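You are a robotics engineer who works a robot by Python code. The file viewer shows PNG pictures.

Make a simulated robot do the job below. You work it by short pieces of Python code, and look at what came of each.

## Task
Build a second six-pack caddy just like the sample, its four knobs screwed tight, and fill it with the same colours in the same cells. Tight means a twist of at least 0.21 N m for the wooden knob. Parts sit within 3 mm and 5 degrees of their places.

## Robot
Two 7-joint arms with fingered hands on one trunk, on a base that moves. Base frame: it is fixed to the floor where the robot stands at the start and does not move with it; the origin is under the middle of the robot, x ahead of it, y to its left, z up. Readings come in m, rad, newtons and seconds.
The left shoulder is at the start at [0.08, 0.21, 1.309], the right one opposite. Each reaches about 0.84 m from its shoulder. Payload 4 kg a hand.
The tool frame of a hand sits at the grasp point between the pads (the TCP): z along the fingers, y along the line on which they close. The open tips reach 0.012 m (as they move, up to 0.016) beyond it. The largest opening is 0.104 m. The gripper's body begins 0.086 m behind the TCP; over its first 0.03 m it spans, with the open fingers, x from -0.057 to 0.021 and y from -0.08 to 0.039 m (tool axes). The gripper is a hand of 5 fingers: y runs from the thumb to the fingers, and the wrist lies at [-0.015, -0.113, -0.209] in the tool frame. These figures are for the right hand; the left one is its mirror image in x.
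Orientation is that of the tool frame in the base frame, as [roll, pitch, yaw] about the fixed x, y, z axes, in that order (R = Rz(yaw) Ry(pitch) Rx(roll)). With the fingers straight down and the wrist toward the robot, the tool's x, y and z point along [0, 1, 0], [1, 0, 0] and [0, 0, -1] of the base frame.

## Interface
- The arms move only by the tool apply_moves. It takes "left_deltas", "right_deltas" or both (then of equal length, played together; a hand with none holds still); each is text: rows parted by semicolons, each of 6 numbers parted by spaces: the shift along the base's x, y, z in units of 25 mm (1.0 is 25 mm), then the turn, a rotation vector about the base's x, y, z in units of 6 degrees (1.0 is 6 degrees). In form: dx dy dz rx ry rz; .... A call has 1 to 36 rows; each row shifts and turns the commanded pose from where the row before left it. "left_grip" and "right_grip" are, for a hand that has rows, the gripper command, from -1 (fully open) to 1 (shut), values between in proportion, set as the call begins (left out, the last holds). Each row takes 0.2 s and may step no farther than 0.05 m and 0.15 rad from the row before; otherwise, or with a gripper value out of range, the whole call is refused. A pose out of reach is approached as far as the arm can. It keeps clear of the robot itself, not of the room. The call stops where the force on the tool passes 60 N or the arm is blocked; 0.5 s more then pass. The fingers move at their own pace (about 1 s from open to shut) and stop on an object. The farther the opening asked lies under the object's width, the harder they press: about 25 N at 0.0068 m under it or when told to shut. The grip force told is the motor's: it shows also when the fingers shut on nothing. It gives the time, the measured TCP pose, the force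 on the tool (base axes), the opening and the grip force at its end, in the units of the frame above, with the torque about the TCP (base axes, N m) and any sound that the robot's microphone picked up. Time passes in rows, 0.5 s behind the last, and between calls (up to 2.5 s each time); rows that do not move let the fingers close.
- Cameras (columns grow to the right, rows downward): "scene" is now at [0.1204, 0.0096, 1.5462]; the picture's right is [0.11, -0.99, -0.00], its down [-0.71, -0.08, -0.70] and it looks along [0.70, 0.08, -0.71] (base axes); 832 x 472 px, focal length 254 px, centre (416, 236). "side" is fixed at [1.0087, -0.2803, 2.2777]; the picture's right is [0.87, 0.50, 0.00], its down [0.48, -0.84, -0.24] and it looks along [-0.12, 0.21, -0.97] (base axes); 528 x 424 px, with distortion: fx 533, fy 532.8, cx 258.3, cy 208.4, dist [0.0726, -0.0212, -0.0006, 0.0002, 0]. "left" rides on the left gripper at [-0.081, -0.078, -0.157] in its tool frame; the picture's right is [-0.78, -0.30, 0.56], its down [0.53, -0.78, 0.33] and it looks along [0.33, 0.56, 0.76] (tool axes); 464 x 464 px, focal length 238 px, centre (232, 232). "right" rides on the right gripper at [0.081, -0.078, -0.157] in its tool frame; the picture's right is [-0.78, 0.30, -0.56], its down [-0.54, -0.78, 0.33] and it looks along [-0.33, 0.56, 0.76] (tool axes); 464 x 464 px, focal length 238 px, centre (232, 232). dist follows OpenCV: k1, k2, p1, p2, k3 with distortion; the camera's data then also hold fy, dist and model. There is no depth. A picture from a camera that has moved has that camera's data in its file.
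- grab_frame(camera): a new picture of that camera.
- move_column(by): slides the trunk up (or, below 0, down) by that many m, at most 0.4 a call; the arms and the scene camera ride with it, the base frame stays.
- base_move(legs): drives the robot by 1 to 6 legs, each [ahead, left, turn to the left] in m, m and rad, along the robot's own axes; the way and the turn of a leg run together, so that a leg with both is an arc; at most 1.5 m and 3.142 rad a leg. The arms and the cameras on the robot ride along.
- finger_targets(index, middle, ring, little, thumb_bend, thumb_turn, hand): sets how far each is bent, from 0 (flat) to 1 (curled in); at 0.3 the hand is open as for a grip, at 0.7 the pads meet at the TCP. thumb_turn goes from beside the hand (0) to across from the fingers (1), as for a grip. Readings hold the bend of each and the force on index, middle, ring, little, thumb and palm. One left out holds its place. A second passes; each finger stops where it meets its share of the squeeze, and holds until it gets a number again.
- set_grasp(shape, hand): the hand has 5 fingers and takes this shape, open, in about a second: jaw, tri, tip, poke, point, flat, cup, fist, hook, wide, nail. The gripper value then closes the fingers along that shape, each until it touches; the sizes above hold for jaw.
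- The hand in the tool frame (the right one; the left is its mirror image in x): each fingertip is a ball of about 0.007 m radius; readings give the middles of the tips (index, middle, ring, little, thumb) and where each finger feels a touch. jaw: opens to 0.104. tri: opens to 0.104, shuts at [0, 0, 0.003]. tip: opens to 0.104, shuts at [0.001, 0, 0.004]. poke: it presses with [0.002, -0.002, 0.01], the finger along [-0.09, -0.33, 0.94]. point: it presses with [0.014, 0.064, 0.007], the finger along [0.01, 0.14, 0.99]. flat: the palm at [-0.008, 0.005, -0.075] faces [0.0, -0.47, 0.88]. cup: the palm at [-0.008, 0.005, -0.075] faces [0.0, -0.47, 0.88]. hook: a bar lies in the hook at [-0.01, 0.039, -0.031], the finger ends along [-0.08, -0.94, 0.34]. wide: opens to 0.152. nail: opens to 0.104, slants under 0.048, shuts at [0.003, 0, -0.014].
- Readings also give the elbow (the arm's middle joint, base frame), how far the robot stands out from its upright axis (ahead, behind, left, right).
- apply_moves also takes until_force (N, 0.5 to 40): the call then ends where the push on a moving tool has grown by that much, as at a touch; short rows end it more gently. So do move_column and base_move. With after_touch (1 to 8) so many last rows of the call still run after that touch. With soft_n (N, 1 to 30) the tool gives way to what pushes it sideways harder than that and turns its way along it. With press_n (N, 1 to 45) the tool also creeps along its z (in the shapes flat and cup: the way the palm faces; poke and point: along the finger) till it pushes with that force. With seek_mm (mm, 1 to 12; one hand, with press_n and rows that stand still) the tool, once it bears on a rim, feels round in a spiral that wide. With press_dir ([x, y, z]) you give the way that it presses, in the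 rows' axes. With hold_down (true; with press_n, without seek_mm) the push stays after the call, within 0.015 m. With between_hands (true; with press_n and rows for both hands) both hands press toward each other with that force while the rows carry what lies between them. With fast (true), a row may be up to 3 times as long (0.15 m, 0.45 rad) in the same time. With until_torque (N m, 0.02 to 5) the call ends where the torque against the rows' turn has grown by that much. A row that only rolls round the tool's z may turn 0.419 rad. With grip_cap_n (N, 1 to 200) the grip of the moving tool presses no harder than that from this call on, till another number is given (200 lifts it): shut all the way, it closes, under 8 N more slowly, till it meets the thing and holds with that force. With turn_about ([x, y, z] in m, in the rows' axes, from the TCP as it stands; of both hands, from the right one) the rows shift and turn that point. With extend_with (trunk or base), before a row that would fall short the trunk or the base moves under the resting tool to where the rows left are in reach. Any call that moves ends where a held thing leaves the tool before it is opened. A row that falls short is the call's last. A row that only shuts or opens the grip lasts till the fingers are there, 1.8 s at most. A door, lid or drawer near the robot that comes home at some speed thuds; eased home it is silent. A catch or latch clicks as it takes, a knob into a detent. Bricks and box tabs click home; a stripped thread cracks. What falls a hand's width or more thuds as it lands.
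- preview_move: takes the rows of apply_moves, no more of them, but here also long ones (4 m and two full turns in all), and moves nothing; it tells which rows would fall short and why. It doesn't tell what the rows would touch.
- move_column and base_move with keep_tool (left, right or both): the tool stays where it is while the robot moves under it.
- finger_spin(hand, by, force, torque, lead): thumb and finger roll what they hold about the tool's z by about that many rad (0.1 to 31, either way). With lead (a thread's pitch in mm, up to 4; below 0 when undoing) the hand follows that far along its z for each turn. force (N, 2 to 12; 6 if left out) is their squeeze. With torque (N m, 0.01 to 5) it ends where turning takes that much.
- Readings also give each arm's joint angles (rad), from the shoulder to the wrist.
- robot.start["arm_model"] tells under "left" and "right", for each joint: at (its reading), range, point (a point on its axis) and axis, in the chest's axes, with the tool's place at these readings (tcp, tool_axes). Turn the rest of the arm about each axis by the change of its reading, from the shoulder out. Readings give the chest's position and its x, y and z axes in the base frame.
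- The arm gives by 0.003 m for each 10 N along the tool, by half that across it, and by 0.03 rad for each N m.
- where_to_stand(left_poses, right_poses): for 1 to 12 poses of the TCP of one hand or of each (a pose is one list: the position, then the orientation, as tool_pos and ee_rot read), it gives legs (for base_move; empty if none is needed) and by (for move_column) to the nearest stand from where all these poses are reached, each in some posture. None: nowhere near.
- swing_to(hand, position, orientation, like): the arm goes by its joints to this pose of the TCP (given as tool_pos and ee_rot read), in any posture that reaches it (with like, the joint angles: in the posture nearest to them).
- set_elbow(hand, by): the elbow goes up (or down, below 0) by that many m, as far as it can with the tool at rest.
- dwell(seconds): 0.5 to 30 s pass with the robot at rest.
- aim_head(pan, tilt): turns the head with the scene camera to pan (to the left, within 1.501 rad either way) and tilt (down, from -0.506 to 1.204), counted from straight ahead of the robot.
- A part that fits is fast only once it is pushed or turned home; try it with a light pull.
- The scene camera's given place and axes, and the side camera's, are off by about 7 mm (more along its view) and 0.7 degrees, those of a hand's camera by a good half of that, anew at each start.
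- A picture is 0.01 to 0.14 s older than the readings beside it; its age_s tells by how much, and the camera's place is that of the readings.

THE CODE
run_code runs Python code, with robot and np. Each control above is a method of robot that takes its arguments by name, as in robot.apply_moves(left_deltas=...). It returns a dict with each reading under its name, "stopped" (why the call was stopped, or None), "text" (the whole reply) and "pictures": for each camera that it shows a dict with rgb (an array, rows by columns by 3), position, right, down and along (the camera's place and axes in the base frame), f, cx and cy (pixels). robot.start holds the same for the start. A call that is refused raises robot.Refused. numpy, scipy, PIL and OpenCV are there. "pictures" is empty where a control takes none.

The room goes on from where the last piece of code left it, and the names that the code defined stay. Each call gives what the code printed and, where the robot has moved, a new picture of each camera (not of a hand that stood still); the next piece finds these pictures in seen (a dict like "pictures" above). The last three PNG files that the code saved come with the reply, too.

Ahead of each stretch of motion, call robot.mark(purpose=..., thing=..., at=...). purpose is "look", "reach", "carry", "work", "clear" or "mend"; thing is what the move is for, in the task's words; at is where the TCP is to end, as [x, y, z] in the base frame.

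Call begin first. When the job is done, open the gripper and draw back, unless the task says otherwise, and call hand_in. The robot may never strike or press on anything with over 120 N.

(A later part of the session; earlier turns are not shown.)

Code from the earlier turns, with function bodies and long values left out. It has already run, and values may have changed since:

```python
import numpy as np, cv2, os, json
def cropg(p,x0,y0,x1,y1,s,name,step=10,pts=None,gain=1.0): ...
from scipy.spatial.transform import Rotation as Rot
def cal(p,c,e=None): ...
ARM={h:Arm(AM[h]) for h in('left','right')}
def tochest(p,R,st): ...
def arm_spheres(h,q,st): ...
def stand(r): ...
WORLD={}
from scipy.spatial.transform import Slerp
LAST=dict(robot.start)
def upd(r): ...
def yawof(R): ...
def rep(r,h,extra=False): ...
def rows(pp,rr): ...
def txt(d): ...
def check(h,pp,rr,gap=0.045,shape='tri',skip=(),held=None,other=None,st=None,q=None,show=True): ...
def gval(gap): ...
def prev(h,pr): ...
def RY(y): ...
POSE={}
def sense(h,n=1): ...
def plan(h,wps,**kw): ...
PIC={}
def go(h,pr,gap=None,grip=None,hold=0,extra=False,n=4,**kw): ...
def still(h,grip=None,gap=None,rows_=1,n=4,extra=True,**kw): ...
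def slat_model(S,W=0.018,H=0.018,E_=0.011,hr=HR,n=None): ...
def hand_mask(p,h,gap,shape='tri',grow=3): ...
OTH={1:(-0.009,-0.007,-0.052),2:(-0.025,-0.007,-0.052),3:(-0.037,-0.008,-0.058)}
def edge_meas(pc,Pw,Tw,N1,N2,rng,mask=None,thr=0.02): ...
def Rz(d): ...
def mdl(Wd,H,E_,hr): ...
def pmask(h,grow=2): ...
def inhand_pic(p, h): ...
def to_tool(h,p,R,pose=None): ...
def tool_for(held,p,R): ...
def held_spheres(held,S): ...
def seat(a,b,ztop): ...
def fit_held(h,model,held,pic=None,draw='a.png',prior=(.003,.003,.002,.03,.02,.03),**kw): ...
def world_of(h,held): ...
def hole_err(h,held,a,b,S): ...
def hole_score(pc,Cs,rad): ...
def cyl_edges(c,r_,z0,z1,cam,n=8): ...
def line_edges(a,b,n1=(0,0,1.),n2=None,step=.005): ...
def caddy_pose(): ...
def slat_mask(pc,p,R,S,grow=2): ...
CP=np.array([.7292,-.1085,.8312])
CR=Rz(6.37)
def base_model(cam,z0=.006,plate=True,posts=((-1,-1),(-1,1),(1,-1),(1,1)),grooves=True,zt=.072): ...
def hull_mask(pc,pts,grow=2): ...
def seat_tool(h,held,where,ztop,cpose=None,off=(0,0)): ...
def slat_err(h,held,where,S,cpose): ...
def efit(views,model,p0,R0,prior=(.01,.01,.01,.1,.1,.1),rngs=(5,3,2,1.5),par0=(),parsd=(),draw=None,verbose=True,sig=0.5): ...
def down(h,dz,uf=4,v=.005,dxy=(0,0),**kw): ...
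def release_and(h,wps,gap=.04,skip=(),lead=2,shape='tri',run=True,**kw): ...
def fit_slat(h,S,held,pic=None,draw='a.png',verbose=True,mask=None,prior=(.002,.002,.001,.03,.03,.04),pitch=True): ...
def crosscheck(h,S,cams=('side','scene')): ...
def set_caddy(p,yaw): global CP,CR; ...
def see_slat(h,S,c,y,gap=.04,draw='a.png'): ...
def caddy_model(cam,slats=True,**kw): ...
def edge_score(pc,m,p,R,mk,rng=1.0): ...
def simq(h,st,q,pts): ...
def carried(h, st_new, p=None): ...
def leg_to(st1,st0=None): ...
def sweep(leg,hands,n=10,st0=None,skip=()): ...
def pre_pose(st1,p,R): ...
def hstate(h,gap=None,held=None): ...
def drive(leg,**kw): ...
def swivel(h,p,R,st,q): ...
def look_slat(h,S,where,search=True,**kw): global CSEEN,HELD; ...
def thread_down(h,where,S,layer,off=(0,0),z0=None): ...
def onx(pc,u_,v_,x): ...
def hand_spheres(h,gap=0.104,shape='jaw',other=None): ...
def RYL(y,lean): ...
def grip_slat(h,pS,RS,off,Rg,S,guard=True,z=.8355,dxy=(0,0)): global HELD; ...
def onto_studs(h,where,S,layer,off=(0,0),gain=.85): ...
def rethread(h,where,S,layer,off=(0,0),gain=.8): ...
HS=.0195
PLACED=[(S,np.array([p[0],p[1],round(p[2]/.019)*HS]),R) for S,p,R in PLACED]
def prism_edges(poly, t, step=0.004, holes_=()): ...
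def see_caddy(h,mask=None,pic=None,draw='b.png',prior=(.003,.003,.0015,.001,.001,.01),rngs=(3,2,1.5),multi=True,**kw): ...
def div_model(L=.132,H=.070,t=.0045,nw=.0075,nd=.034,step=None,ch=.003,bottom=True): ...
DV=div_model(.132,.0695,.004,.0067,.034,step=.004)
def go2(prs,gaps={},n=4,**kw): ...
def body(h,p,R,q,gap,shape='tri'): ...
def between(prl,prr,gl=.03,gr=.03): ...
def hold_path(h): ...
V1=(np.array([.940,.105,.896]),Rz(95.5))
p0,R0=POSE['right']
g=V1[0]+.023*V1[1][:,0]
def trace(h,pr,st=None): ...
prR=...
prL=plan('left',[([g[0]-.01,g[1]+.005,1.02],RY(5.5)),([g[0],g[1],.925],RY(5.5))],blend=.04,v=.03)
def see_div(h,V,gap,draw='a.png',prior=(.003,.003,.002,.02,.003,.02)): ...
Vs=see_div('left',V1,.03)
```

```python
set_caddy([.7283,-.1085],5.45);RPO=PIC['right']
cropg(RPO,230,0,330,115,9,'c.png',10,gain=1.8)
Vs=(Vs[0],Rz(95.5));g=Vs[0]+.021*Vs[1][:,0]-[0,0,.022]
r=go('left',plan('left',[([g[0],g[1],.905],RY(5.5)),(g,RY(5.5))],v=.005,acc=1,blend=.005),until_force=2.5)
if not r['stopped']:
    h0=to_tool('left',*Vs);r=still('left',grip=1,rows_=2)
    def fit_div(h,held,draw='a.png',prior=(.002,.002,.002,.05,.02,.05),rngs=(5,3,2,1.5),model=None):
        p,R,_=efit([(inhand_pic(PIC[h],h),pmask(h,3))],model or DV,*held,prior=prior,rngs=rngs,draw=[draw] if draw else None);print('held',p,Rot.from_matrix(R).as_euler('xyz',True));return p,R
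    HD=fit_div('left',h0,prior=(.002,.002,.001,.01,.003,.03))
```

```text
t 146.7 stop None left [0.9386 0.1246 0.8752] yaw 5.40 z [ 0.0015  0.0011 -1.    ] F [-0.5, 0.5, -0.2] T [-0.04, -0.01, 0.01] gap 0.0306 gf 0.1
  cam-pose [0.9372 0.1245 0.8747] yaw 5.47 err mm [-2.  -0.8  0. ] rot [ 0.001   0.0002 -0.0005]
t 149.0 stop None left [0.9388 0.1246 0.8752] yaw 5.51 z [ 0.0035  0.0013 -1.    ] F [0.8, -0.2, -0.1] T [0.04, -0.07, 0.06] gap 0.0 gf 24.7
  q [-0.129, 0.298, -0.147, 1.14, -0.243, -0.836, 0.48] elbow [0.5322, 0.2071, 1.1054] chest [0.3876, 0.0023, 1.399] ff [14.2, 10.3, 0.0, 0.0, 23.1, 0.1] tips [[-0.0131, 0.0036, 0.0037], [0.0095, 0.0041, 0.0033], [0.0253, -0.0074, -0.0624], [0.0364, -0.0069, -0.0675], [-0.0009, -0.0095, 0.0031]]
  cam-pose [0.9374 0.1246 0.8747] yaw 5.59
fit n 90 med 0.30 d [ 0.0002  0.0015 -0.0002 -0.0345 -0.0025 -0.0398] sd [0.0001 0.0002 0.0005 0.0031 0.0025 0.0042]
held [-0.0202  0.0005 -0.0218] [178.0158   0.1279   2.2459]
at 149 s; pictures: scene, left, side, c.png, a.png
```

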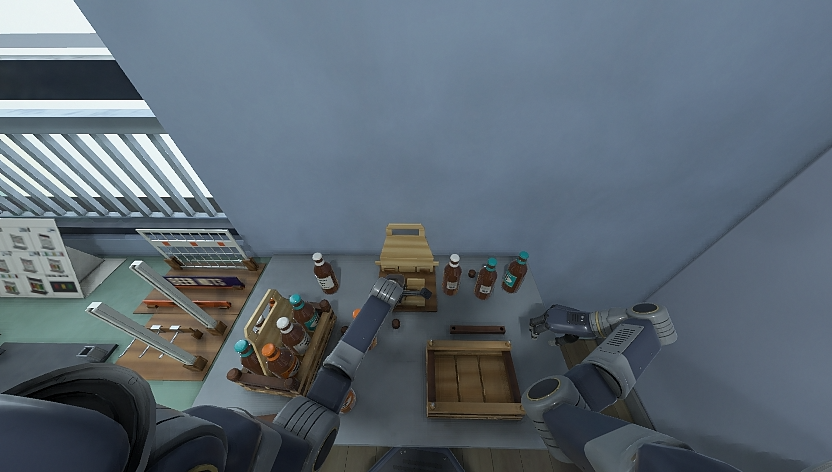

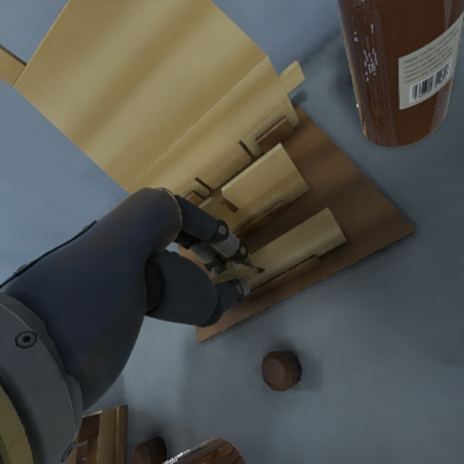

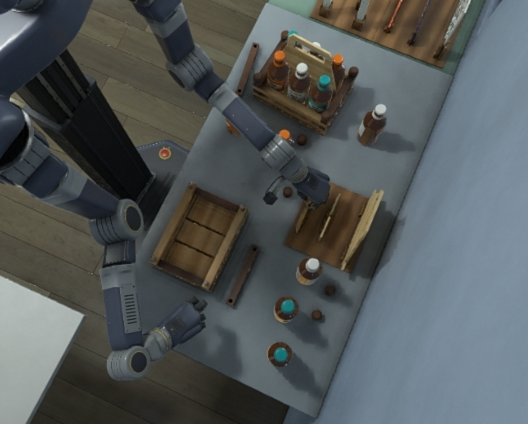

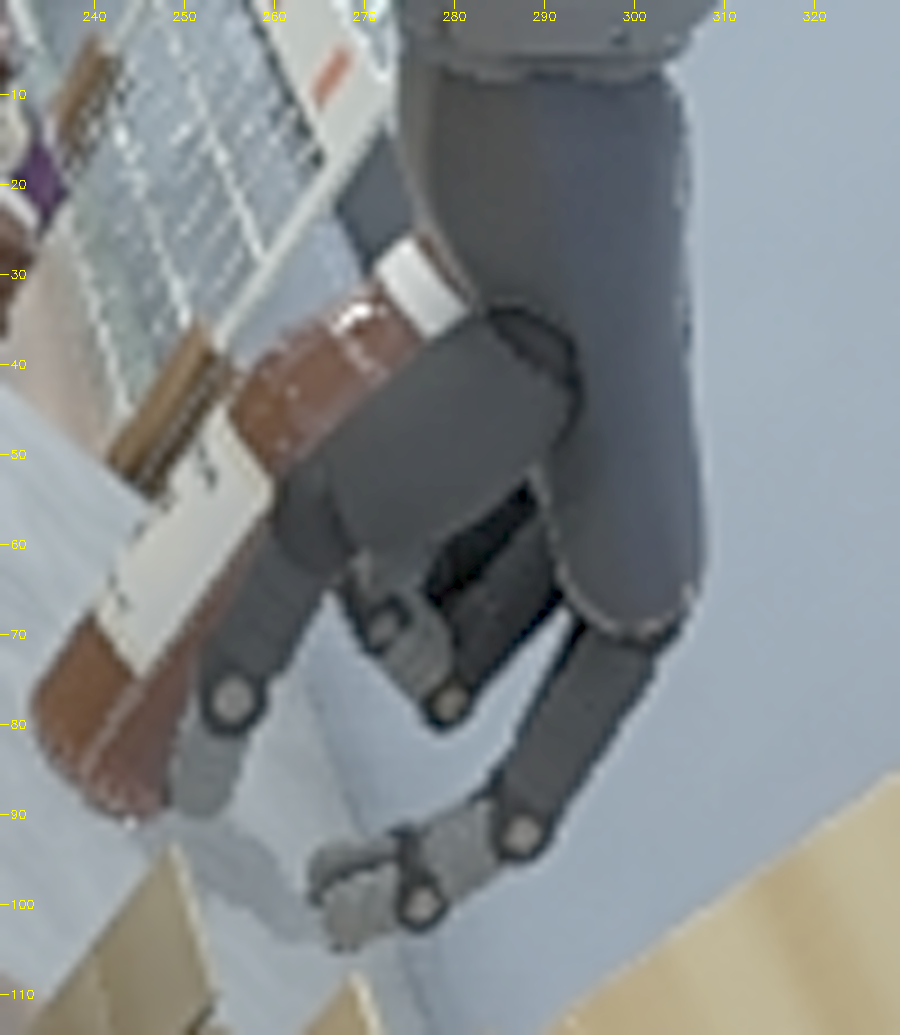

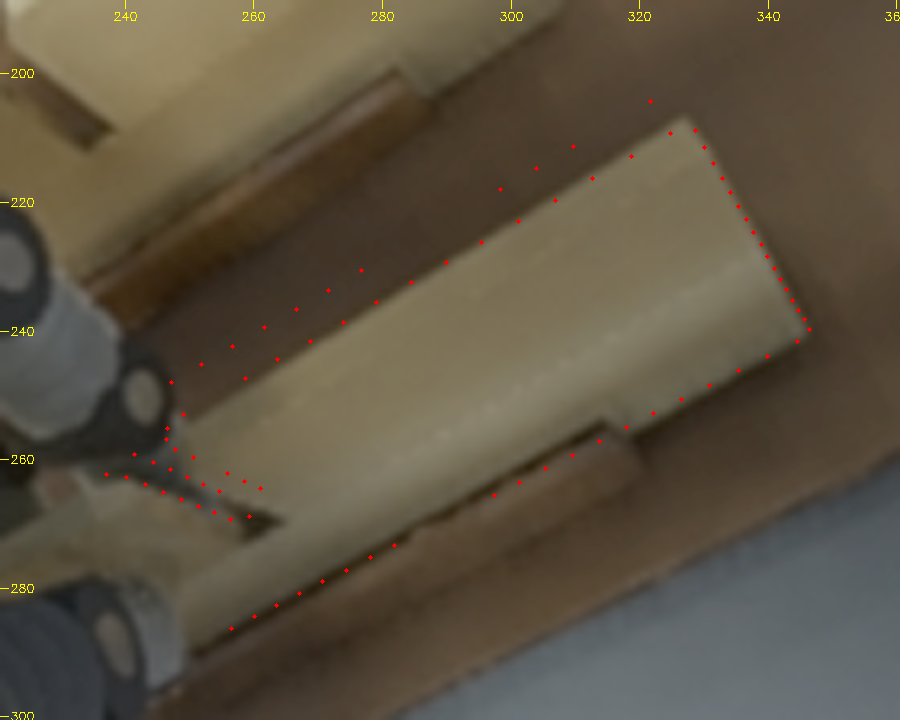

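```python
_em=edge_meas;SIL=[False]
def edge_meas(pc,Pw,Tw,N1,N2,rng,mask=None,thr=0.02):
    v,tg,nn,w=_em(pc,Pw,Tw,N1,N2,rng,mask,thr)
    if SIL[0]:
        V=pc['position']-Pw;v=v&((N1*V).sum(1)*(N2*V).sum(1)<0)
    return v,tg,nn,w
def sfit(*a,**k):
    SIL[0]=True
    try: return efit(*a,**k)
    finally: SIL[0]=False
def fit_div(h,held,draw='a.png',prior=(.002,.002,.001,.05,.02,.05),rngs=(6,4,3,2,1.5),model=None,pic=None):
    p,R,_=sfit([(inhand_pic(pic or PIC[h],h),pmask(h,3))],model or DV,*held,prior=prior,rngs=rngs,draw=[draw] if draw else None);print('held',p,Rot.from_matrix(R).as_euler('xyz',True));return p,R
HD=fit_div('left',h0,prior=(.002,.003,.001,.02,.003,.03),draw='c.png')
def div_spheres(held):
    pts=np.array([[x,0,z] for x in np.linspace(-.061,.061,9) for z in(-.005,-.035,-.065)]);return pts@held[1].T+held[0],np.full(len(pts),.006)
def div_target(held,side,zb,cpose=None,off=(0,0)):
    p,R=cpose or (CP,CR);R=Rz(np.degrees(np.arctan2(R[1,0],R[0,0])));return tool_for(held,p+R@[off[0],side*.034+off[1],zb+.0695],R)
for k,(S,p,R) in enumerate(PLACED): WORLD['sl%d'%k]=('box',CP+CR@(p-[0,0,HS/2]),np.arctan2((CR@R)[1,0],(CR@R)[0,0]),np.array([S/2+.0105,.01,HS/2]))
tp,tR=div_target(HD,-1,3*HS+.008);print(tp,yawof(tR));p0,R0=POSE['left'];WORLD.pop('v1')
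pr=plan('left',[(p0+[0,0,.035],R0,.012),(p0+[-.005,0,.085],R0),([.86,.04,1.0],RY(-35)),(tp+[0,0,.035],tR),(tp,tR,.015)],blend=.02,v=.033,w=.11,acc=2.5)
cl,_=check('left',*pr,gap=.005,held=div_spheres(HD),other=OTH);pv=prev('left',pr);between(pr,hold_path('right'))
```

```text
fit n 74 med 0.27 d [ 0.0005  0.0063  0.     -0.0943 -0.0018 -0.0304] sd [0.0001 0.0002 0.0005 0.0031 0.0024 0.0043]
held [-0.0199 -0.0043 -0.022 ] [174.5871   0.1271   1.7009]
[ 0.7516 -0.142   0.946 ] -82.84150897180112
rows 23 ikerr 0.000 marg 0.70 q_end [-0.41  0.42 -0.47  1.29  0.5  -1.21 -0.63] [(0.008, 'sl4', 'held', 23), (0.008, 'sl5', 'held', 23), (0.019, 'v2', 'f1', 1), (0.039, 'Pfl', 'held', 13)]
every row is in reach
between arms 0.046
at 149 s; pictures: scene, side, c.png
```

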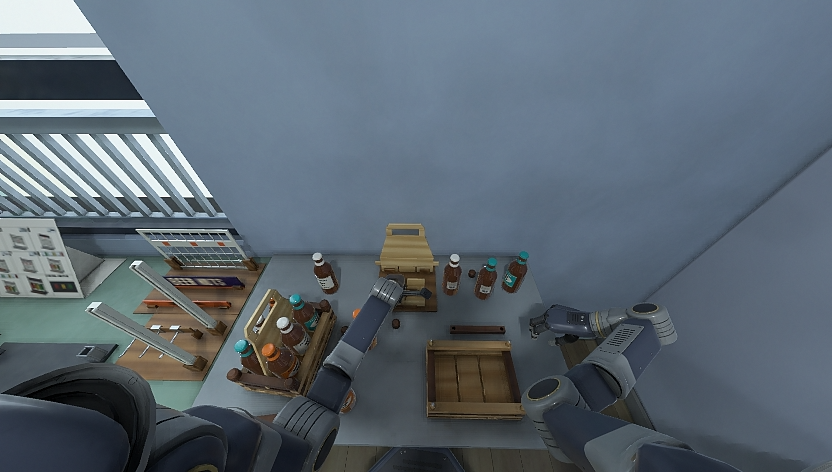

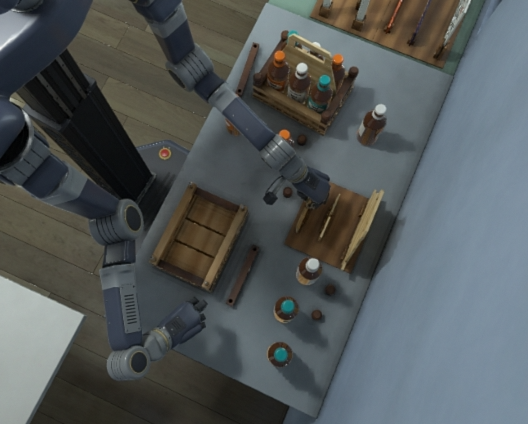

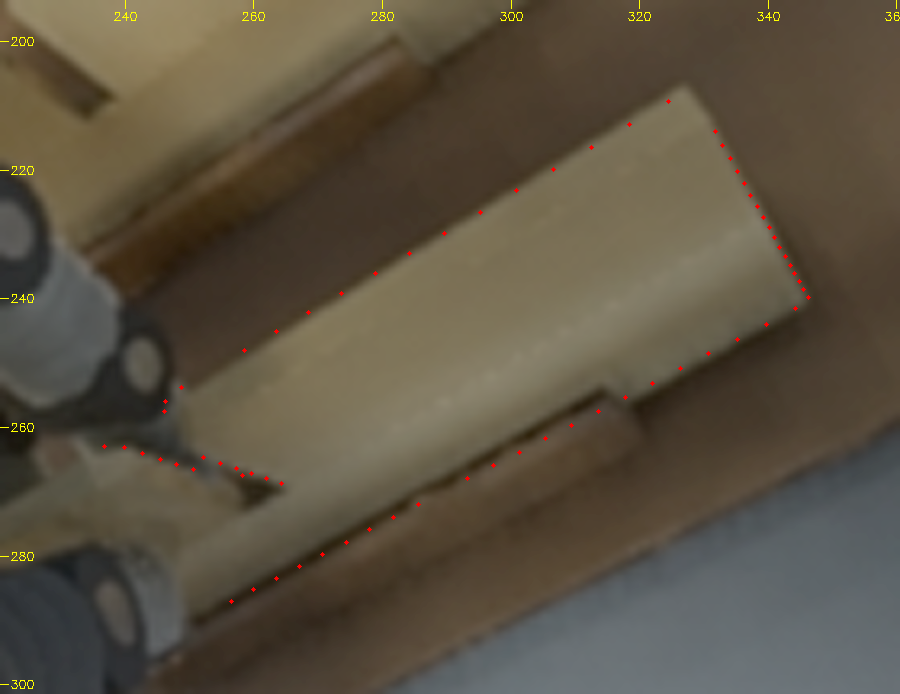

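```python
import inspect
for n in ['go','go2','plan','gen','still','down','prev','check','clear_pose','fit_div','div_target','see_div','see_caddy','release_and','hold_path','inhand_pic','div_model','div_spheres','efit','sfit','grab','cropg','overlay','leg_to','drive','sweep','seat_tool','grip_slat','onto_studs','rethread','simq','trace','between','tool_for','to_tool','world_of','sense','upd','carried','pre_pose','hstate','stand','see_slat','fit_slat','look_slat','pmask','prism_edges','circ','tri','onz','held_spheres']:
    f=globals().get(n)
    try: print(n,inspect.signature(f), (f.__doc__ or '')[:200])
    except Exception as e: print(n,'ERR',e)
print(list(WORLD.keys()))
print(type(pr),len(pr))
print(HD)
```

```text
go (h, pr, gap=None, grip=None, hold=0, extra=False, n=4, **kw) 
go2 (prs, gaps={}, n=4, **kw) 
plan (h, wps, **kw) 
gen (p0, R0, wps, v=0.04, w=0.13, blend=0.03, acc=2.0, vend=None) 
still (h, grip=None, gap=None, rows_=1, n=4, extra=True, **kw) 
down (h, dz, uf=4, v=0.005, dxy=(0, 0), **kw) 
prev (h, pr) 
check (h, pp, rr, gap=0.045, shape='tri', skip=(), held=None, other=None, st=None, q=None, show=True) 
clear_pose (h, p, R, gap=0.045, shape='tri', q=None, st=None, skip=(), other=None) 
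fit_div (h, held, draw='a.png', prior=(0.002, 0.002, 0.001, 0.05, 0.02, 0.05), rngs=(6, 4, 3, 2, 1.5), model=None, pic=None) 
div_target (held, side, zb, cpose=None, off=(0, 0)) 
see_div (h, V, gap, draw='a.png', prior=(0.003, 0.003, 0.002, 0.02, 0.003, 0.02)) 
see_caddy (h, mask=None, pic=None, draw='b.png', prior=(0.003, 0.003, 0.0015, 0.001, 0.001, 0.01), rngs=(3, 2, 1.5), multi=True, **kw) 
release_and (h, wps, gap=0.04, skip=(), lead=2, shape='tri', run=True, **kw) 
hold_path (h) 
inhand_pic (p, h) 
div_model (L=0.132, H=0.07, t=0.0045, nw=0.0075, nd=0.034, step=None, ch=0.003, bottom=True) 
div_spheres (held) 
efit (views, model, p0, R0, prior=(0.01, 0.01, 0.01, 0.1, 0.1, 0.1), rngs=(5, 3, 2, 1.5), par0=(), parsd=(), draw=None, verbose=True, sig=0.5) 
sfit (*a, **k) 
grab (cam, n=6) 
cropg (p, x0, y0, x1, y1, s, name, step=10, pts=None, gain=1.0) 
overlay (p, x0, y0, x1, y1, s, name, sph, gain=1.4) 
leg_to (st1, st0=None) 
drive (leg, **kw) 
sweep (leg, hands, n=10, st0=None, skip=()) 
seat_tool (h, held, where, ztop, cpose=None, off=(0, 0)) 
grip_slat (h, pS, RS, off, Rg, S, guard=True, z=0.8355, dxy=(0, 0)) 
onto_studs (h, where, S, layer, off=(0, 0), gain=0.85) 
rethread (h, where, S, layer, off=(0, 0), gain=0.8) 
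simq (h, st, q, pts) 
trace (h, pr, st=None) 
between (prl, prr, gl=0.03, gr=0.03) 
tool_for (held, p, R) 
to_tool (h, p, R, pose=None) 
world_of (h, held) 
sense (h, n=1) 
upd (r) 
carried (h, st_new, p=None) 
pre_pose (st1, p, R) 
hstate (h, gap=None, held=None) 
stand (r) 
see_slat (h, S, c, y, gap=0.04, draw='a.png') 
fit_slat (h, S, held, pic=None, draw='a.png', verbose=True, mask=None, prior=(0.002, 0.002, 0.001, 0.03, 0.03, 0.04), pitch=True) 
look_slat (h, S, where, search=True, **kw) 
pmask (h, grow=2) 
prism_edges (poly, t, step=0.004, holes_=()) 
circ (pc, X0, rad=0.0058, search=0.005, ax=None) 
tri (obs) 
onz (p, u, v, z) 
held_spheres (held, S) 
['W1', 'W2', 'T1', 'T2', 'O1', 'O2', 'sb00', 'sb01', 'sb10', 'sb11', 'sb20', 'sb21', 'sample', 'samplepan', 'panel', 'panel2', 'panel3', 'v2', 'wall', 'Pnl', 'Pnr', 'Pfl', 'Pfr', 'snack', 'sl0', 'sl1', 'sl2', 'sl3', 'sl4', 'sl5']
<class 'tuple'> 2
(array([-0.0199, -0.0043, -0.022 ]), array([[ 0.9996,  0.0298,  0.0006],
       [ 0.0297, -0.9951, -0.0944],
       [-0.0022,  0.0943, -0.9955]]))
at 149 s; pictures: none, as the robot has not moved
```

```python
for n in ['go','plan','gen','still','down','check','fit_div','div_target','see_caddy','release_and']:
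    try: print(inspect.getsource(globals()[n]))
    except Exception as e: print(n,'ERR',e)
np.set_printoptions(precision=4,suppress=True,linewidth=160)
from scipy.spatial.transform import Rotation as Rot_
for p_,R_ in zip(*pr): print(p_,Rot_.from_matrix(R_).as_euler('xyz',degrees=True))
print(POSE)
```

```text
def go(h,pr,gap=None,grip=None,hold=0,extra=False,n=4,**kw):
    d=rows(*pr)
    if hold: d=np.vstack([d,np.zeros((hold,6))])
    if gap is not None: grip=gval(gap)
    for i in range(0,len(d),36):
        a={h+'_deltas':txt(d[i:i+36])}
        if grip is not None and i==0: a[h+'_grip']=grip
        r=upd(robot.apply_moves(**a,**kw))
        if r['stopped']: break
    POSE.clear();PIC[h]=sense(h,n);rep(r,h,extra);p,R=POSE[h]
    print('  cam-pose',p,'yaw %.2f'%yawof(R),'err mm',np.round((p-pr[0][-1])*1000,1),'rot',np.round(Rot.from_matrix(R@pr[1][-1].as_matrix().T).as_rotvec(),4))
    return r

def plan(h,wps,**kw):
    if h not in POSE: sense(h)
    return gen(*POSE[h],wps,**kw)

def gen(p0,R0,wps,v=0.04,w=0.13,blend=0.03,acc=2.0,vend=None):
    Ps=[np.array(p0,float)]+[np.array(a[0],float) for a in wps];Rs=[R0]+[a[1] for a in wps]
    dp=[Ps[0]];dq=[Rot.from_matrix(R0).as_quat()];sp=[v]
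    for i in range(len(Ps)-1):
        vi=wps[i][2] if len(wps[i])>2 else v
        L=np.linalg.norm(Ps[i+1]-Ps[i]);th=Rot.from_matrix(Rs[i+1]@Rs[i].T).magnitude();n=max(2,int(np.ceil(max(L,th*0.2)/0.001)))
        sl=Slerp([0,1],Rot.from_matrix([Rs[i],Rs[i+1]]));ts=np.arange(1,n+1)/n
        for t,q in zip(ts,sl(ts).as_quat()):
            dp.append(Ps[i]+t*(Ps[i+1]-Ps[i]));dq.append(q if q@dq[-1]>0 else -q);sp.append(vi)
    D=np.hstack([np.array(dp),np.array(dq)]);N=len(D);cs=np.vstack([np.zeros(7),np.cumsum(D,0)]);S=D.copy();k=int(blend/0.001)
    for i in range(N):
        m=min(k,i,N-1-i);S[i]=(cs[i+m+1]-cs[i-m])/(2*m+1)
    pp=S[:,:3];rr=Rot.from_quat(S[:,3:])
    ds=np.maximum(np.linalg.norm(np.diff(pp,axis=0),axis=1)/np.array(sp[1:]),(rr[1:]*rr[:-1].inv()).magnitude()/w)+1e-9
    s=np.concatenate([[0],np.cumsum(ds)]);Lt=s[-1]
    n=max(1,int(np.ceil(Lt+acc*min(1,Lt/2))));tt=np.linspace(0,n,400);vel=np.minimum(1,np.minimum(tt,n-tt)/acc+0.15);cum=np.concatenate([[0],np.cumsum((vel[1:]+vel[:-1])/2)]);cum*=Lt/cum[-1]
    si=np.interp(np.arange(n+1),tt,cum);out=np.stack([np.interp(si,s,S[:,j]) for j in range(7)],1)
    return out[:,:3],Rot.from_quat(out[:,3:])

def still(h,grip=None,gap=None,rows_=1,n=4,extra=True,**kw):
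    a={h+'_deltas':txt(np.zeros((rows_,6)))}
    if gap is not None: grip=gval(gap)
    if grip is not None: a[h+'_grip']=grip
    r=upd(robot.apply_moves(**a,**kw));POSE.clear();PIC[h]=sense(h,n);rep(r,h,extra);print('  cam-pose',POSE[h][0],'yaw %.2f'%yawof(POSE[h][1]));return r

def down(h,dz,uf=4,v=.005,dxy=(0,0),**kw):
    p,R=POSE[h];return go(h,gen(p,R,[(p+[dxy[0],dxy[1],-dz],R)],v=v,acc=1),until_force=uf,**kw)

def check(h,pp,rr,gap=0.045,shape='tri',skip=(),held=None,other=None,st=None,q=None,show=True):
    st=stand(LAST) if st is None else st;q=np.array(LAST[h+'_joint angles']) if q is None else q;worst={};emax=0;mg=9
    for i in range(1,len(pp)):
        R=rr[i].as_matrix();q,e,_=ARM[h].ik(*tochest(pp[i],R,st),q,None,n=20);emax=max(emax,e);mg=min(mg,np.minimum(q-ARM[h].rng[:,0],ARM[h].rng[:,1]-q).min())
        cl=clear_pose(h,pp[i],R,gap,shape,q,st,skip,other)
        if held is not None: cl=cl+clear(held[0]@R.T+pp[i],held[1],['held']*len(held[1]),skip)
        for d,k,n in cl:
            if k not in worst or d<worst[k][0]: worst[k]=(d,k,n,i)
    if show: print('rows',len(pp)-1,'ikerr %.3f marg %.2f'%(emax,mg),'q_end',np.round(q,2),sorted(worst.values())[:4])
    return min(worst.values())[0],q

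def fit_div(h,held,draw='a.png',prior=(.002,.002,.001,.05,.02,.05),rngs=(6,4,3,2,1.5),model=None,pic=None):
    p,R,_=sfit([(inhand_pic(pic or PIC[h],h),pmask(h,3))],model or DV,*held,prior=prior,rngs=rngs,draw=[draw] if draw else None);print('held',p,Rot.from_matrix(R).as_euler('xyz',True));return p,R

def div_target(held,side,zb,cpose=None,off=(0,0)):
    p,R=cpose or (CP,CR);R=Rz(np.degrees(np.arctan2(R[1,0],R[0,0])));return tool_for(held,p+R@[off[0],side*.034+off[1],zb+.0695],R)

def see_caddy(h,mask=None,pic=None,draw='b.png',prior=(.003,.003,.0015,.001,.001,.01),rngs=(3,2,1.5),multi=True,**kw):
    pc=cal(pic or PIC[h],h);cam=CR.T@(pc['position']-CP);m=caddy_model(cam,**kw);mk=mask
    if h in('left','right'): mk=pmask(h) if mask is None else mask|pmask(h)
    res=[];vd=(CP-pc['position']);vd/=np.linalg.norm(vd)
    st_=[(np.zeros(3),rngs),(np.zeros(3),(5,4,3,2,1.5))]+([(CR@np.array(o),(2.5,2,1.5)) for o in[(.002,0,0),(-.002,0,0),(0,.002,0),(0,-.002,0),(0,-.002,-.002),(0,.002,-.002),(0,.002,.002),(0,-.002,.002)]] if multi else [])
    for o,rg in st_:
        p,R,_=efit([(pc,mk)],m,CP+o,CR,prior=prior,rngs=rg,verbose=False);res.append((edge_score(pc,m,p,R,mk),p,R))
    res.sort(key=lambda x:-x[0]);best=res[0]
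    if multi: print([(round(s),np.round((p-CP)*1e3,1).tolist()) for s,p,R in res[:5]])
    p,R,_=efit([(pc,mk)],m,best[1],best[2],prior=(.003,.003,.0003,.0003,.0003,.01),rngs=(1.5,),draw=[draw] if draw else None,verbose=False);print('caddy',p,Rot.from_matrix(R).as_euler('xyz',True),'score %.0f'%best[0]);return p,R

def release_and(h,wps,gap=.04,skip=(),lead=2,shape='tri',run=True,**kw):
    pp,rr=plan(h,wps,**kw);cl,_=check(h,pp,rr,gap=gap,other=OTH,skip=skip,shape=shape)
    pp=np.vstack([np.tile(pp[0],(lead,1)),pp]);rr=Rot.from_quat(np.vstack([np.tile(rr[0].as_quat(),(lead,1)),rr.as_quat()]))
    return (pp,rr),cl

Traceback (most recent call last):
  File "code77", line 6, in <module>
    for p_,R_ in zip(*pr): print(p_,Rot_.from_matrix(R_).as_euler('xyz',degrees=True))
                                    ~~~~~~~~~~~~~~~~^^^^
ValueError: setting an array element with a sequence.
at 149 s; pictures: none, as the robot has not moved
```

```python
for p_,R_ in zip(*pr): print(p_,R_.as_euler('xyz',degrees=True))
print(POSE)
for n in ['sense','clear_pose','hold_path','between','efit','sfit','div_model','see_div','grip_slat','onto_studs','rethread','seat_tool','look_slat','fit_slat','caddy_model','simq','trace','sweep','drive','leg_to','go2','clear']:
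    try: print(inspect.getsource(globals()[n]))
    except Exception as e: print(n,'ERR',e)
```

```text
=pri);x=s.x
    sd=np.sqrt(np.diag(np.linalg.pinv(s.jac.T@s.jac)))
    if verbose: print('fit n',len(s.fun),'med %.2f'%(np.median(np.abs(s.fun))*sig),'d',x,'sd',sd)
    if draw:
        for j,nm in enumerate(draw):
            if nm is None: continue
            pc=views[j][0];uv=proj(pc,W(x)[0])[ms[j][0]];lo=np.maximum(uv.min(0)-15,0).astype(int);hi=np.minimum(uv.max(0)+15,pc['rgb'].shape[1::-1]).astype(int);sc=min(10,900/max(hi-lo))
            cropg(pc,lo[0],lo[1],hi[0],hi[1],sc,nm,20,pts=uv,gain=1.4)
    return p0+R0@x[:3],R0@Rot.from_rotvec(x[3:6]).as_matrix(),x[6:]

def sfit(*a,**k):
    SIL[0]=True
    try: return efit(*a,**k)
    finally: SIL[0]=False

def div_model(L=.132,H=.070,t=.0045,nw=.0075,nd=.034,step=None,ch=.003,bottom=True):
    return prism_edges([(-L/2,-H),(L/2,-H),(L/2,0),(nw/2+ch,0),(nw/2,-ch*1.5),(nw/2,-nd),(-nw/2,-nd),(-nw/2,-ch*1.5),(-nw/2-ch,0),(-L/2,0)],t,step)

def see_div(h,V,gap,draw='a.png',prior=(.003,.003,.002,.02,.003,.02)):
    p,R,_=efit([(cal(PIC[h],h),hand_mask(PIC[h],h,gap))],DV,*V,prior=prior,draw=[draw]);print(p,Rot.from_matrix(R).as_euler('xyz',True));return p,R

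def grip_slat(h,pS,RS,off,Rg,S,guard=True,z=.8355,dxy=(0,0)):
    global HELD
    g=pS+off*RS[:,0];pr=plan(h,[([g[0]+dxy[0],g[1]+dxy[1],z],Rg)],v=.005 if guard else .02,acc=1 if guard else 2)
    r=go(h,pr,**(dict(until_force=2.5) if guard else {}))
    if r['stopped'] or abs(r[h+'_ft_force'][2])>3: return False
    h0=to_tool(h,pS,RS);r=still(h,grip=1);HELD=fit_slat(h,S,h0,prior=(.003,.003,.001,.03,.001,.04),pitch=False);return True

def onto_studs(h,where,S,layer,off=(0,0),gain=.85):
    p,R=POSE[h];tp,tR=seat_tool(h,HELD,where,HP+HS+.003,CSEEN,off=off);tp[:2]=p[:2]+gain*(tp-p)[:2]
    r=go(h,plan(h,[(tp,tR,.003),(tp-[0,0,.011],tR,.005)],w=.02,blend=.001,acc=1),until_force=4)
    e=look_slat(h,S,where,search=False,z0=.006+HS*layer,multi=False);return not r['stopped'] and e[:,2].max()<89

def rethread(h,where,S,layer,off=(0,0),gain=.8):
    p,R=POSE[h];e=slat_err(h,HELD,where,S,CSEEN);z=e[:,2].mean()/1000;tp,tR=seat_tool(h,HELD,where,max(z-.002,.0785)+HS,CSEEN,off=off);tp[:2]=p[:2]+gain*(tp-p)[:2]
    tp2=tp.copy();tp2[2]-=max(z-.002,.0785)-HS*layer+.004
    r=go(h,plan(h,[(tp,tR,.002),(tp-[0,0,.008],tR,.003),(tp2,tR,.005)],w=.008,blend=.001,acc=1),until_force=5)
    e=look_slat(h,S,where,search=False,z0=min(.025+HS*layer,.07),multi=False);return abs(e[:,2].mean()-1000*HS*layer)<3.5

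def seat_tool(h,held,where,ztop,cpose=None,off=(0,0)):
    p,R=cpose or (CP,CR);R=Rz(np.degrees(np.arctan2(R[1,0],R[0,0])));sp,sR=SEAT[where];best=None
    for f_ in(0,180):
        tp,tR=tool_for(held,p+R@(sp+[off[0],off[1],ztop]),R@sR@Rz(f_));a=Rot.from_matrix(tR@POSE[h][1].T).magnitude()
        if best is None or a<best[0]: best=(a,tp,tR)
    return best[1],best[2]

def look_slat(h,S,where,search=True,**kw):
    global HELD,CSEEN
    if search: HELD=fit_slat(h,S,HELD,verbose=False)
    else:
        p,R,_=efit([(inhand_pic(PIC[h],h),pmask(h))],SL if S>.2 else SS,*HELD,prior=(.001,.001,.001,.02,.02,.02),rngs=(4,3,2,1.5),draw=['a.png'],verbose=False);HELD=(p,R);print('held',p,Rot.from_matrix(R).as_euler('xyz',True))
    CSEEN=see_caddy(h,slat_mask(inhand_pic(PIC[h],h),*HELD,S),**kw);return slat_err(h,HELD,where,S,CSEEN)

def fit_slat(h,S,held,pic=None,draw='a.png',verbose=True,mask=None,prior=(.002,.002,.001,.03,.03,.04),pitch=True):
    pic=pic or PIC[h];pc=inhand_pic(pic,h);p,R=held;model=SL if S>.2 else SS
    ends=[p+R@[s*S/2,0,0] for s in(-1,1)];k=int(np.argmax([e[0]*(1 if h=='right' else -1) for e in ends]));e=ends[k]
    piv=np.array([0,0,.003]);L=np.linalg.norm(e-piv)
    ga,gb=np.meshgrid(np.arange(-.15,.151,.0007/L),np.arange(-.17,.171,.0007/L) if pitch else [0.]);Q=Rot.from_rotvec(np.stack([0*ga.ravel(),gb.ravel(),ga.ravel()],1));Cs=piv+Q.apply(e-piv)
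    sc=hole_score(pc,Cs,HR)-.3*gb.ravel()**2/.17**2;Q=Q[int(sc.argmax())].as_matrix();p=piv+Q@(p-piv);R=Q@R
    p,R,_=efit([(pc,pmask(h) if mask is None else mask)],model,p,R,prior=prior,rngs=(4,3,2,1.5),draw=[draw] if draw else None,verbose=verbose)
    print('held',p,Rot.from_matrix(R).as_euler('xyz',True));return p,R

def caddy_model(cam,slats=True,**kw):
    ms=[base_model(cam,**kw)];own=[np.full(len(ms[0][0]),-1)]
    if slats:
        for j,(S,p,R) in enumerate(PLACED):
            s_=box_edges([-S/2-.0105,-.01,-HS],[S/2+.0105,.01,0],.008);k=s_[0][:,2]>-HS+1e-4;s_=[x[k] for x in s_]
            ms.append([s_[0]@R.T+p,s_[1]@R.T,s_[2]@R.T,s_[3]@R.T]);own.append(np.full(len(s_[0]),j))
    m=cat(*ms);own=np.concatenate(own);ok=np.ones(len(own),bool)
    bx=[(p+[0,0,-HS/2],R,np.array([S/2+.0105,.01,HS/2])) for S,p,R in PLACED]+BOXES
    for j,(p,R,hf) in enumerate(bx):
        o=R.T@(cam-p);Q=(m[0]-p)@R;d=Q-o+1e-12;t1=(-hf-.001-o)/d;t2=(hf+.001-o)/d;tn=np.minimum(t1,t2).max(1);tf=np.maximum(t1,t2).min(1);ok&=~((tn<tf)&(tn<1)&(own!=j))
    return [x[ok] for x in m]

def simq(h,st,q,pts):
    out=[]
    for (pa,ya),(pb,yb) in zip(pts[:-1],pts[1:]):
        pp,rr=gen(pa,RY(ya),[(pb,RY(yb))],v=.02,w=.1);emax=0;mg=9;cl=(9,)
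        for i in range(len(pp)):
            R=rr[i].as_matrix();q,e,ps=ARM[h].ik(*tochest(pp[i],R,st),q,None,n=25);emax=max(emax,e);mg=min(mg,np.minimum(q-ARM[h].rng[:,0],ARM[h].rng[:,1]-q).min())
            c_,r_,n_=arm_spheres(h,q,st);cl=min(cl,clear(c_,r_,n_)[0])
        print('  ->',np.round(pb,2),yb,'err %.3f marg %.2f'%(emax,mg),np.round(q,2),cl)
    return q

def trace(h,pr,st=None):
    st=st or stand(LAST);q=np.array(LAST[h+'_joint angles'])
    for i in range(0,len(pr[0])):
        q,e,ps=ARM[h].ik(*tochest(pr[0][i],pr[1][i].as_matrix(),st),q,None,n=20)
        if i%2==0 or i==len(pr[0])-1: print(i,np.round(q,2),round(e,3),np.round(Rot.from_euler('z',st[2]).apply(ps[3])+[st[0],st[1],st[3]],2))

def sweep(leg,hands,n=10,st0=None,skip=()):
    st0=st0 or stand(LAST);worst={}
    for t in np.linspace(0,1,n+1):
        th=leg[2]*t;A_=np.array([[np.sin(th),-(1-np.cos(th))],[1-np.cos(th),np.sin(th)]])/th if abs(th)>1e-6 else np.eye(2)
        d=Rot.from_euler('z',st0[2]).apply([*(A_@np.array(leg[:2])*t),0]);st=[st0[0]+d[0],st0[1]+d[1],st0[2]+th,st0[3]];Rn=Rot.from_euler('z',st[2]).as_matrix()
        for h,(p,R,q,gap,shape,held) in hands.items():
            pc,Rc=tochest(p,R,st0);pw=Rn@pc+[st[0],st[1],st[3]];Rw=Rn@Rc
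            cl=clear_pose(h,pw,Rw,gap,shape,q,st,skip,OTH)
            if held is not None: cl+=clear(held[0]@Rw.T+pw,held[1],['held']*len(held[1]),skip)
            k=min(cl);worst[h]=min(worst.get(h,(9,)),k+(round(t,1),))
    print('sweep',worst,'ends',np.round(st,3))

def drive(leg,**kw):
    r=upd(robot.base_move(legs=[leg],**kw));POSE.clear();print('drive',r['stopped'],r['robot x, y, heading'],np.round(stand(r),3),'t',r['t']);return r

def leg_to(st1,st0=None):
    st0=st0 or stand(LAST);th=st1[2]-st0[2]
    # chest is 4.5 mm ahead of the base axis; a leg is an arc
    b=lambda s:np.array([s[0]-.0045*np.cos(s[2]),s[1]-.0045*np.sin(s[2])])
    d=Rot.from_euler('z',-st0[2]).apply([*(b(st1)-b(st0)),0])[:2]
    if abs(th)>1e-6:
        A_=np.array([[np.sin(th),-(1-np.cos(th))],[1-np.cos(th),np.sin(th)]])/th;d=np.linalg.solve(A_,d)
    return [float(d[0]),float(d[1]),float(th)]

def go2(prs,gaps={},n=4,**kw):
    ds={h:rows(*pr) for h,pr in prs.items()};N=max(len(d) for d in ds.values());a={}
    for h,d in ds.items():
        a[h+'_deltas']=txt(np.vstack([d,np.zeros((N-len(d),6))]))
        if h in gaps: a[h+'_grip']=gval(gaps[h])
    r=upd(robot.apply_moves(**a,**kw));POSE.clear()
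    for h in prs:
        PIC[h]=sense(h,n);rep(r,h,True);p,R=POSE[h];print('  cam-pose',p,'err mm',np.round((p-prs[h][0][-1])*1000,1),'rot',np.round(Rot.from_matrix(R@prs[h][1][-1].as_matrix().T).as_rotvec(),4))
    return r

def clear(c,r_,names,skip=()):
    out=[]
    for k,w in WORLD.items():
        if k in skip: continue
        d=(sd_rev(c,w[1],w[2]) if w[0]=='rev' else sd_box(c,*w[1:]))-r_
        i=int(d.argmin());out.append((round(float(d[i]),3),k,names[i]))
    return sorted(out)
at 149 s; pictures: none, as the robot has not moved
```

```python
for p_,R_ in zip(*pr): print(p_,R_.as_euler('xyz',degrees=True))
print(POSE)
```

```text
[0.9374 0.1246 0.8747] [179.932   -0.0717  95.5879]
[0.9374 0.1246 0.8787] [179.932   -0.0717  95.5879]
[0.9374 0.1246 0.8872] [179.932   -0.0717  95.5879]
[0.9373 0.1246 0.8986] [179.932   -0.0717  95.5879]
[0.9368 0.1246 0.9105] [179.932   -0.0717  95.5879]
[0.9341 0.1245 0.9417] [179.9321  -0.0717  95.5711]
[0.9243 0.1151 0.9639] [179.9419  -0.0664  91.0692]
[0.9136 0.1027 0.9701] [179.9543  -0.0581  85.079 ]
[0.903  0.0902 0.9761] [179.9657  -0.0486  79.0888]
[0.8923 0.0777 0.982 ] [179.9761  -0.0379  73.0987]
[0.8816 0.0652 0.988 ] [179.9853  -0.0262  67.1085]
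[0.8709 0.0527 0.9939] [179.9933  -0.0136  61.1183]
[0.8596 0.0381 0.9982] [-179.8704   -0.0624   55.1305]
[0.8468 0.0178 0.9977] [-179.3667   -0.2477   49.1644]
[ 0.8333 -0.0049  0.9953] [-178.6983   -0.4327   43.2105]
[ 0.8198 -0.0275  0.9929] [-178.0143   -0.5473   37.2547]
[ 0.8063 -0.0502  0.9906] [-177.3221   -0.5904   31.2979]
[ 0.7928 -0.0728  0.9882] [-176.6291   -0.5614   25.341 ]
[ 0.7793 -0.0955  0.9858] [-175.9429   -0.4606   19.3849]
[ 0.7658 -0.1181  0.9835] [-175.2709   -0.2892   13.4306]
[ 0.7536 -0.1386  0.9751] [-174.6809   -0.0746    8.0428]
[ 0.7516 -0.142   0.9617] [-174.5857   -0.034     7.1553]
[ 0.7516 -0.142   0.951 ] [-174.5857   -0.034     7.1553]
[ 0.7516 -0.142   0.946 ] [-174.5857   -0.034     7.1553]
{'left': (array([0.9374, 0.1246, 0.8747]), array([[-0.0974,  0.9952,  0.0011],
       [ 0.9952,  0.0974,  0.0014],
       [ 0.0013,  0.0012, -1.    ]])), 'right': (array([ 0.8247, -0.297 ,  0.9381]), array([[-0.9509,  0.3049,  0.0528],
       [ 0.3094,  0.9367,  0.1639],
       [ 0.0005,  0.1722, -0.9851]]))}
at 149 s; pictures: none, as the robot has not moved
```

```python
for k,w in WORLD.items(): print(k,w[0],[np.round(np.array(x),3).tolist() if np.size(x)<9 else '..' for x in w[1:]])
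print(LAST['text'])
print(OTH)
```

```text
W1 rev [[1.028, -0.047, 0.822], '..']
W2 rev [[0.984, 0.391, 0.822], '..']
T1 rev [[1.023, -0.163, 0.822], '..']
T2 rev [[1.063, -0.267, 0.822], '..']
O1 rev [[0.642, 0.229, 0.822], '..']
O2 rev [[0.805, 0.206, 0.822], '..']
sb00 rev [[0.684, 0.392, 0.83], '..']
sb01 rev [[0.684, 0.46, 0.83], '..']
sb10 rev [[0.753, 0.392, 0.83], '..']
sb11 rev [[0.753, 0.46, 0.83], '..']
sb20 rev [[0.821, 0.392, 0.83], '..']
sb21 rev [[0.821, 0.46, 0.83], '..']
sample box [[0.753, 0.426, 0.874], -0.015, [0.122, 0.09, 0.052]]
samplepan box [[0.753, 0.426, 0.952], -0.015, [0.07, 0.005, 0.13]]
panel box [[1.09, 0.119, 0.95], 0.105, [0.005, 0.062, 0.128]]
panel2 box [[1.09, 0.119, 0.902], 0.105, [0.005, 0.1, 0.08]]
panel3 box [[1.09, 0.119, 0.872], 0.105, [0.005, 0.12, 0.012]]
v2 box [[1.006, 0.111, 0.858], 0.105, [0.003, 0.066, 0.037]]
wall box [[1.668, 0.219, 1.5], 0.103, [0.5, 3.0, 1.5]]
Pnl rev [[0.641, -0.006, 0.82], '..']
Pnr rev [[0.662, -0.225, 0.82], '..']
Pfl rev [[0.794, 0.008, 0.82], '..']
Pfr rev [[0.815, -0.211, 0.82], '..']
snack box [[0.9, 0.87, 1.0], 0.1, [0.25, 0.17, 0.17]]
sl0 box [[0.652, -0.116, 0.842], -1.476, [0.12, 0.01, 0.01]]
sl1 box [[0.805, -0.101, 0.842], -1.476, [0.12, 0.01, 0.01]]
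sl2 box [[0.718, 0.001, 0.862], 0.095, [0.087, 0.01, 0.01]]
sl3 box [[0.739, -0.218, 0.862], 0.095, [0.087, 0.01, 0.01]]
sl4 box [[0.652, -0.116, 0.881], -1.476, [0.12, 0.01, 0.01]]
sl5 box [[0.805, -0.101, 0.881], -1.476, [0.12, 0.01, 0.01]]
t: 149.0
left_tool_pos: [0.9388, 0.1246, 0.8752]
left_ee_rot: [3.138, -0.001, 1.667]
left_ft_force: [0.8, -0.2, -0.1]
left_mean force: [0.61, 0.12, 0.24]
left_torque: [0.04, -0.07, 0.06]
left_finger_gap: 0.0
left_grip_force: 24.7
left_shape: tri
left_bend: [0.7, 0.71, 1.0, 1.0, 0.69, 1.0]
left_finger forces: [14.2, 10.3, 0.0, 0.0, 23.1, 0.1]
left_fingertips: [[-0.0131, 0.0036, 0.0037], [0.0095, 0.0041, 0.0033], [0.0253, -0.0074, -0.0624], [0.0364, -0.0069, -0.0675], [-0.0009, -0.0095, 0.0031]]
left_touch: [[-0.0136, -0.0012, 0.0037], [0.009, 0.0001, 0.004], -, -, [-0.0014, -0.0047, 0.0017]]
left_joint angles: [-0.129, 0.298, -0.147, 1.14, -0.243, -0.836, 0.48]
left_elbow: [0.5322, 0.2071, 1.1054]
right_tool_pos: [0.824, -0.2984, 0.939]
right_ee_rot: [2.972, 0.001, 2.829]
right_ft_force: [-0.7, -0.2, 0.1]
right_mean force: [0.0, -0.07, 0.0]
right_torque: [-0.01, -0.02, -0.02]
right_finger_gap: 0.03
right_grip_force: 0.0
right_shape: tri
right_bend: [0.58, 0.59, 0.95, 0.96, 0.58, 1.0]
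right_finger forces: [0.0, 0.1, 0.0, 0.0, 0.0, 0.0]
right_fingertips: [[0.0093, 0.0216, 0.0032], [-0.0084, 0.0217, 0.0039], [-0.0245, -0.0065, -0.0561], [-0.0364, -0.0078, -0.0622], [-0.0008, -0.023, 0.003]]
right_joint angles: [0.117, 0.52, 0.862, 1.127, 0.328, -1.906, -2.032]
right_elbow: [0.602, -0.2054, 1.1303]
left joints allow a turn about the tool's z of: [1.745, -1.396]
trunk travel left (down, up): [-0.774, 0.066]
robot x, y, heading: [0.3843, -0.0025, 0.007]
stands out: [0.601, 0.27, 0.282, 0.507]
chest position: [0.3876, 0.0023, 1.399]
chest axes: [[1.0, 0.0059, -0.0026], [-0.0059, 1.0, 0.0005], [0.0026, -0.0005, 1.0]]
head pan, tilt: [0.112, 0.791]
{1: (-0.009, -0.007, -0.052), 2: (-0.025, -0.007, -0.052), 3: (-0.037, -0.008, -0.058)}
at 149 s; pictures: none, as the robot has not moved
```

```python
robot.mark(purpose='carry',thing='first divider',at=[0.7516,-0.142,0.946])
pr1=(pr[0][:12],pr[1][:12])
r=go('left',pr1,extra=True)
HD=fit_div('left',HD,prior=(.002,.002,.001,.08,.03,.05))
```

```text
t 151.7 stop None left [0.8723 0.0534 0.9938] yaw -29.21 z [-0.0049  0.0027 -1.    ] F [-0.2, -0.2, -0.2] T [-0.01, 0.01, 0.0] gap 0.0 gf 25.5
  q [-0.101, 0.229, -0.215, 1.627, 0.173, -1.22, -0.197] elbow [0.5109, 0.2111, 1.1021] chest [0.3871, 0.0022, 1.399] ff [12.2, 10.2, 0.0, 0.1, 22.5, 0.0] tips [[-0.0077, 0.0042, 0.0045], [0.0095, 0.0041, 0.0033], [0.0245, -0.0044, -0.0647], [0.0374, -0.005, -0.0698], [-0.0005, -0.0074, 0.0022]]
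  cam-pose [0.8738 0.0531 0.9944] yaw -29.10 err mm [2.9 0.4 0.5] rot [ 0.0036  0.0043 -0.0039]
fit n 79 med 0.07 d [-0.     -0.0024 -0.0029  0.1173 -0.0421  0.0374] sd [0.0002 0.0002 0.0005 0.0029 0.0048 0.0039]
held [-0.02   -0.0016 -0.0194] [-178.741     2.461    -0.5296]
at 152 s; pictures: scene, left, side, a.png
```

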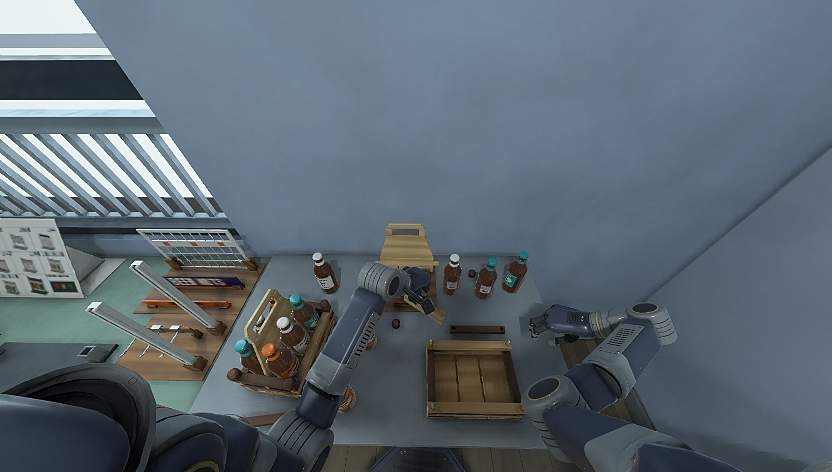

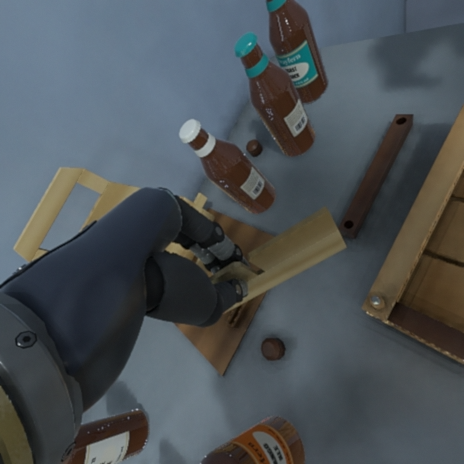

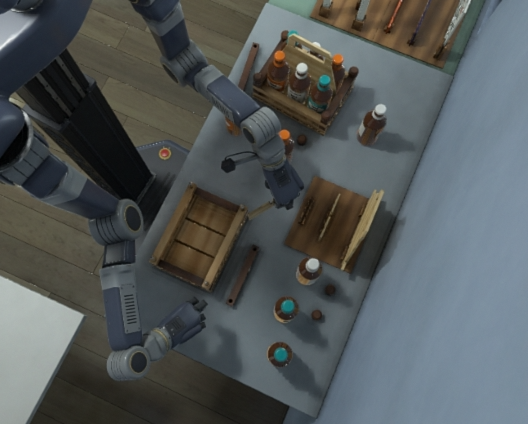

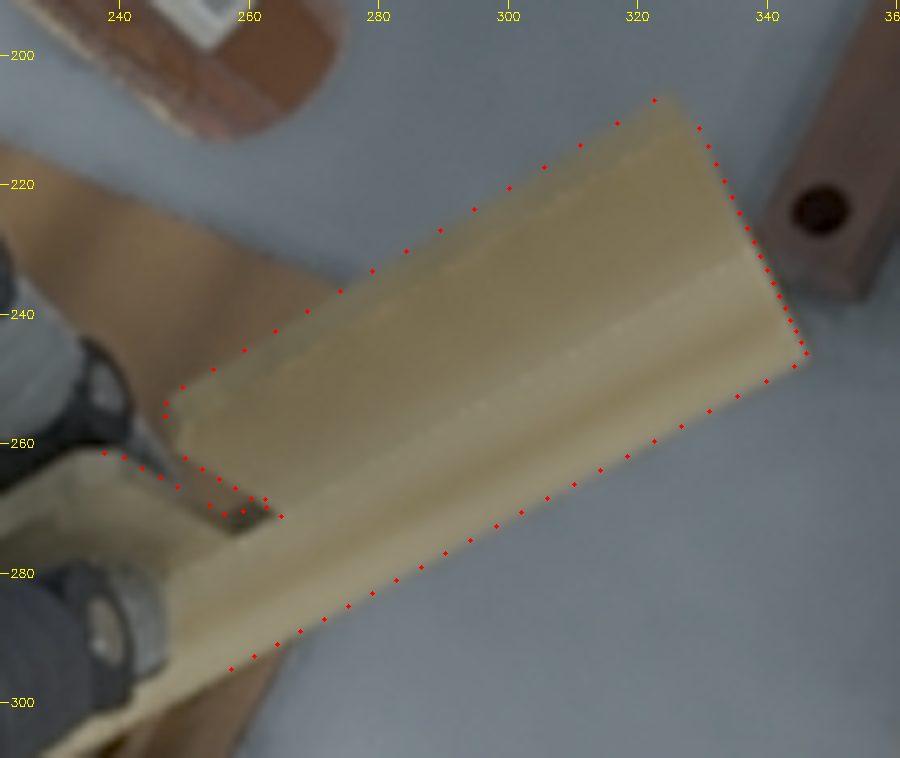

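```python
HD=fit_div('left',HD,prior=(.003,.003,.003,.08,.05,.05),rngs=(3,2,1.5))
PIC['right']=sense('right',4)
CSEEN=see_caddy('right',z0=.06)
sense('left')
tp,tR=div_target(HD,-1,3*HS+.008,CSEEN)
print(tp,Rot.from_matrix(tR).as_euler('xyz',True))
p,R=POSE['left']
mid=p+(tp-p)*.25;mid[2]=1.0
Rm=Slerp([0,1],Rot.from_matrix([R,tR]))(.25).as_matrix()
pr=plan('left',[(mid,Rm),(tp+[0,0,.035],tR),(tp,tR,.02)],v=.035,w=.11,blend=.02)
check('left',*pr,gap=0.004,held=div_spheres(HD),other=OTH);between(pr,hold_path('right'),.004,.03);prev('left',pr)
```

```text
fit n 81 med 0.05 d [ 0.0001 -0.0005 -0.001   0.002   0.0035 -0.0005] sd [0.0002 0.0003 0.0005 0.0028 0.0046 0.0039]
held [-0.0198 -0.0012 -0.0184] [-178.6239    2.2575   -0.5078]
[(303, [0.2, 0.2, -0.5]), (303, [0.2, 0.2, -0.6]), (303, [0.2, 0.2, -0.5]), (303, [0.2, 0.2, -0.6]), (303, [0.2, 0.2, -0.6])]
caddy [ 0.7285 -0.1083  0.8317] [ 0.0059 -0.0196  5.4722] score 303
[ 0.7509 -0.1422  0.9486] [178.6029   2.2445   4.91  ]
rows 13 ikerr 0.000 marg 0.74 q_end [-0.36  0.37 -0.44  1.3   0.64 -1.16 -0.78] [(0.007, 'sl4', 'held', 13), (0.007, 'sl5', 'held', 13), (0.038, 'Pfl', 'held', 2), (0.045, 'sl0', 'held', 13)]
between arms 0.071
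every row is in reach
at 152 s; pictures: scene, side, a.png, b.png
```

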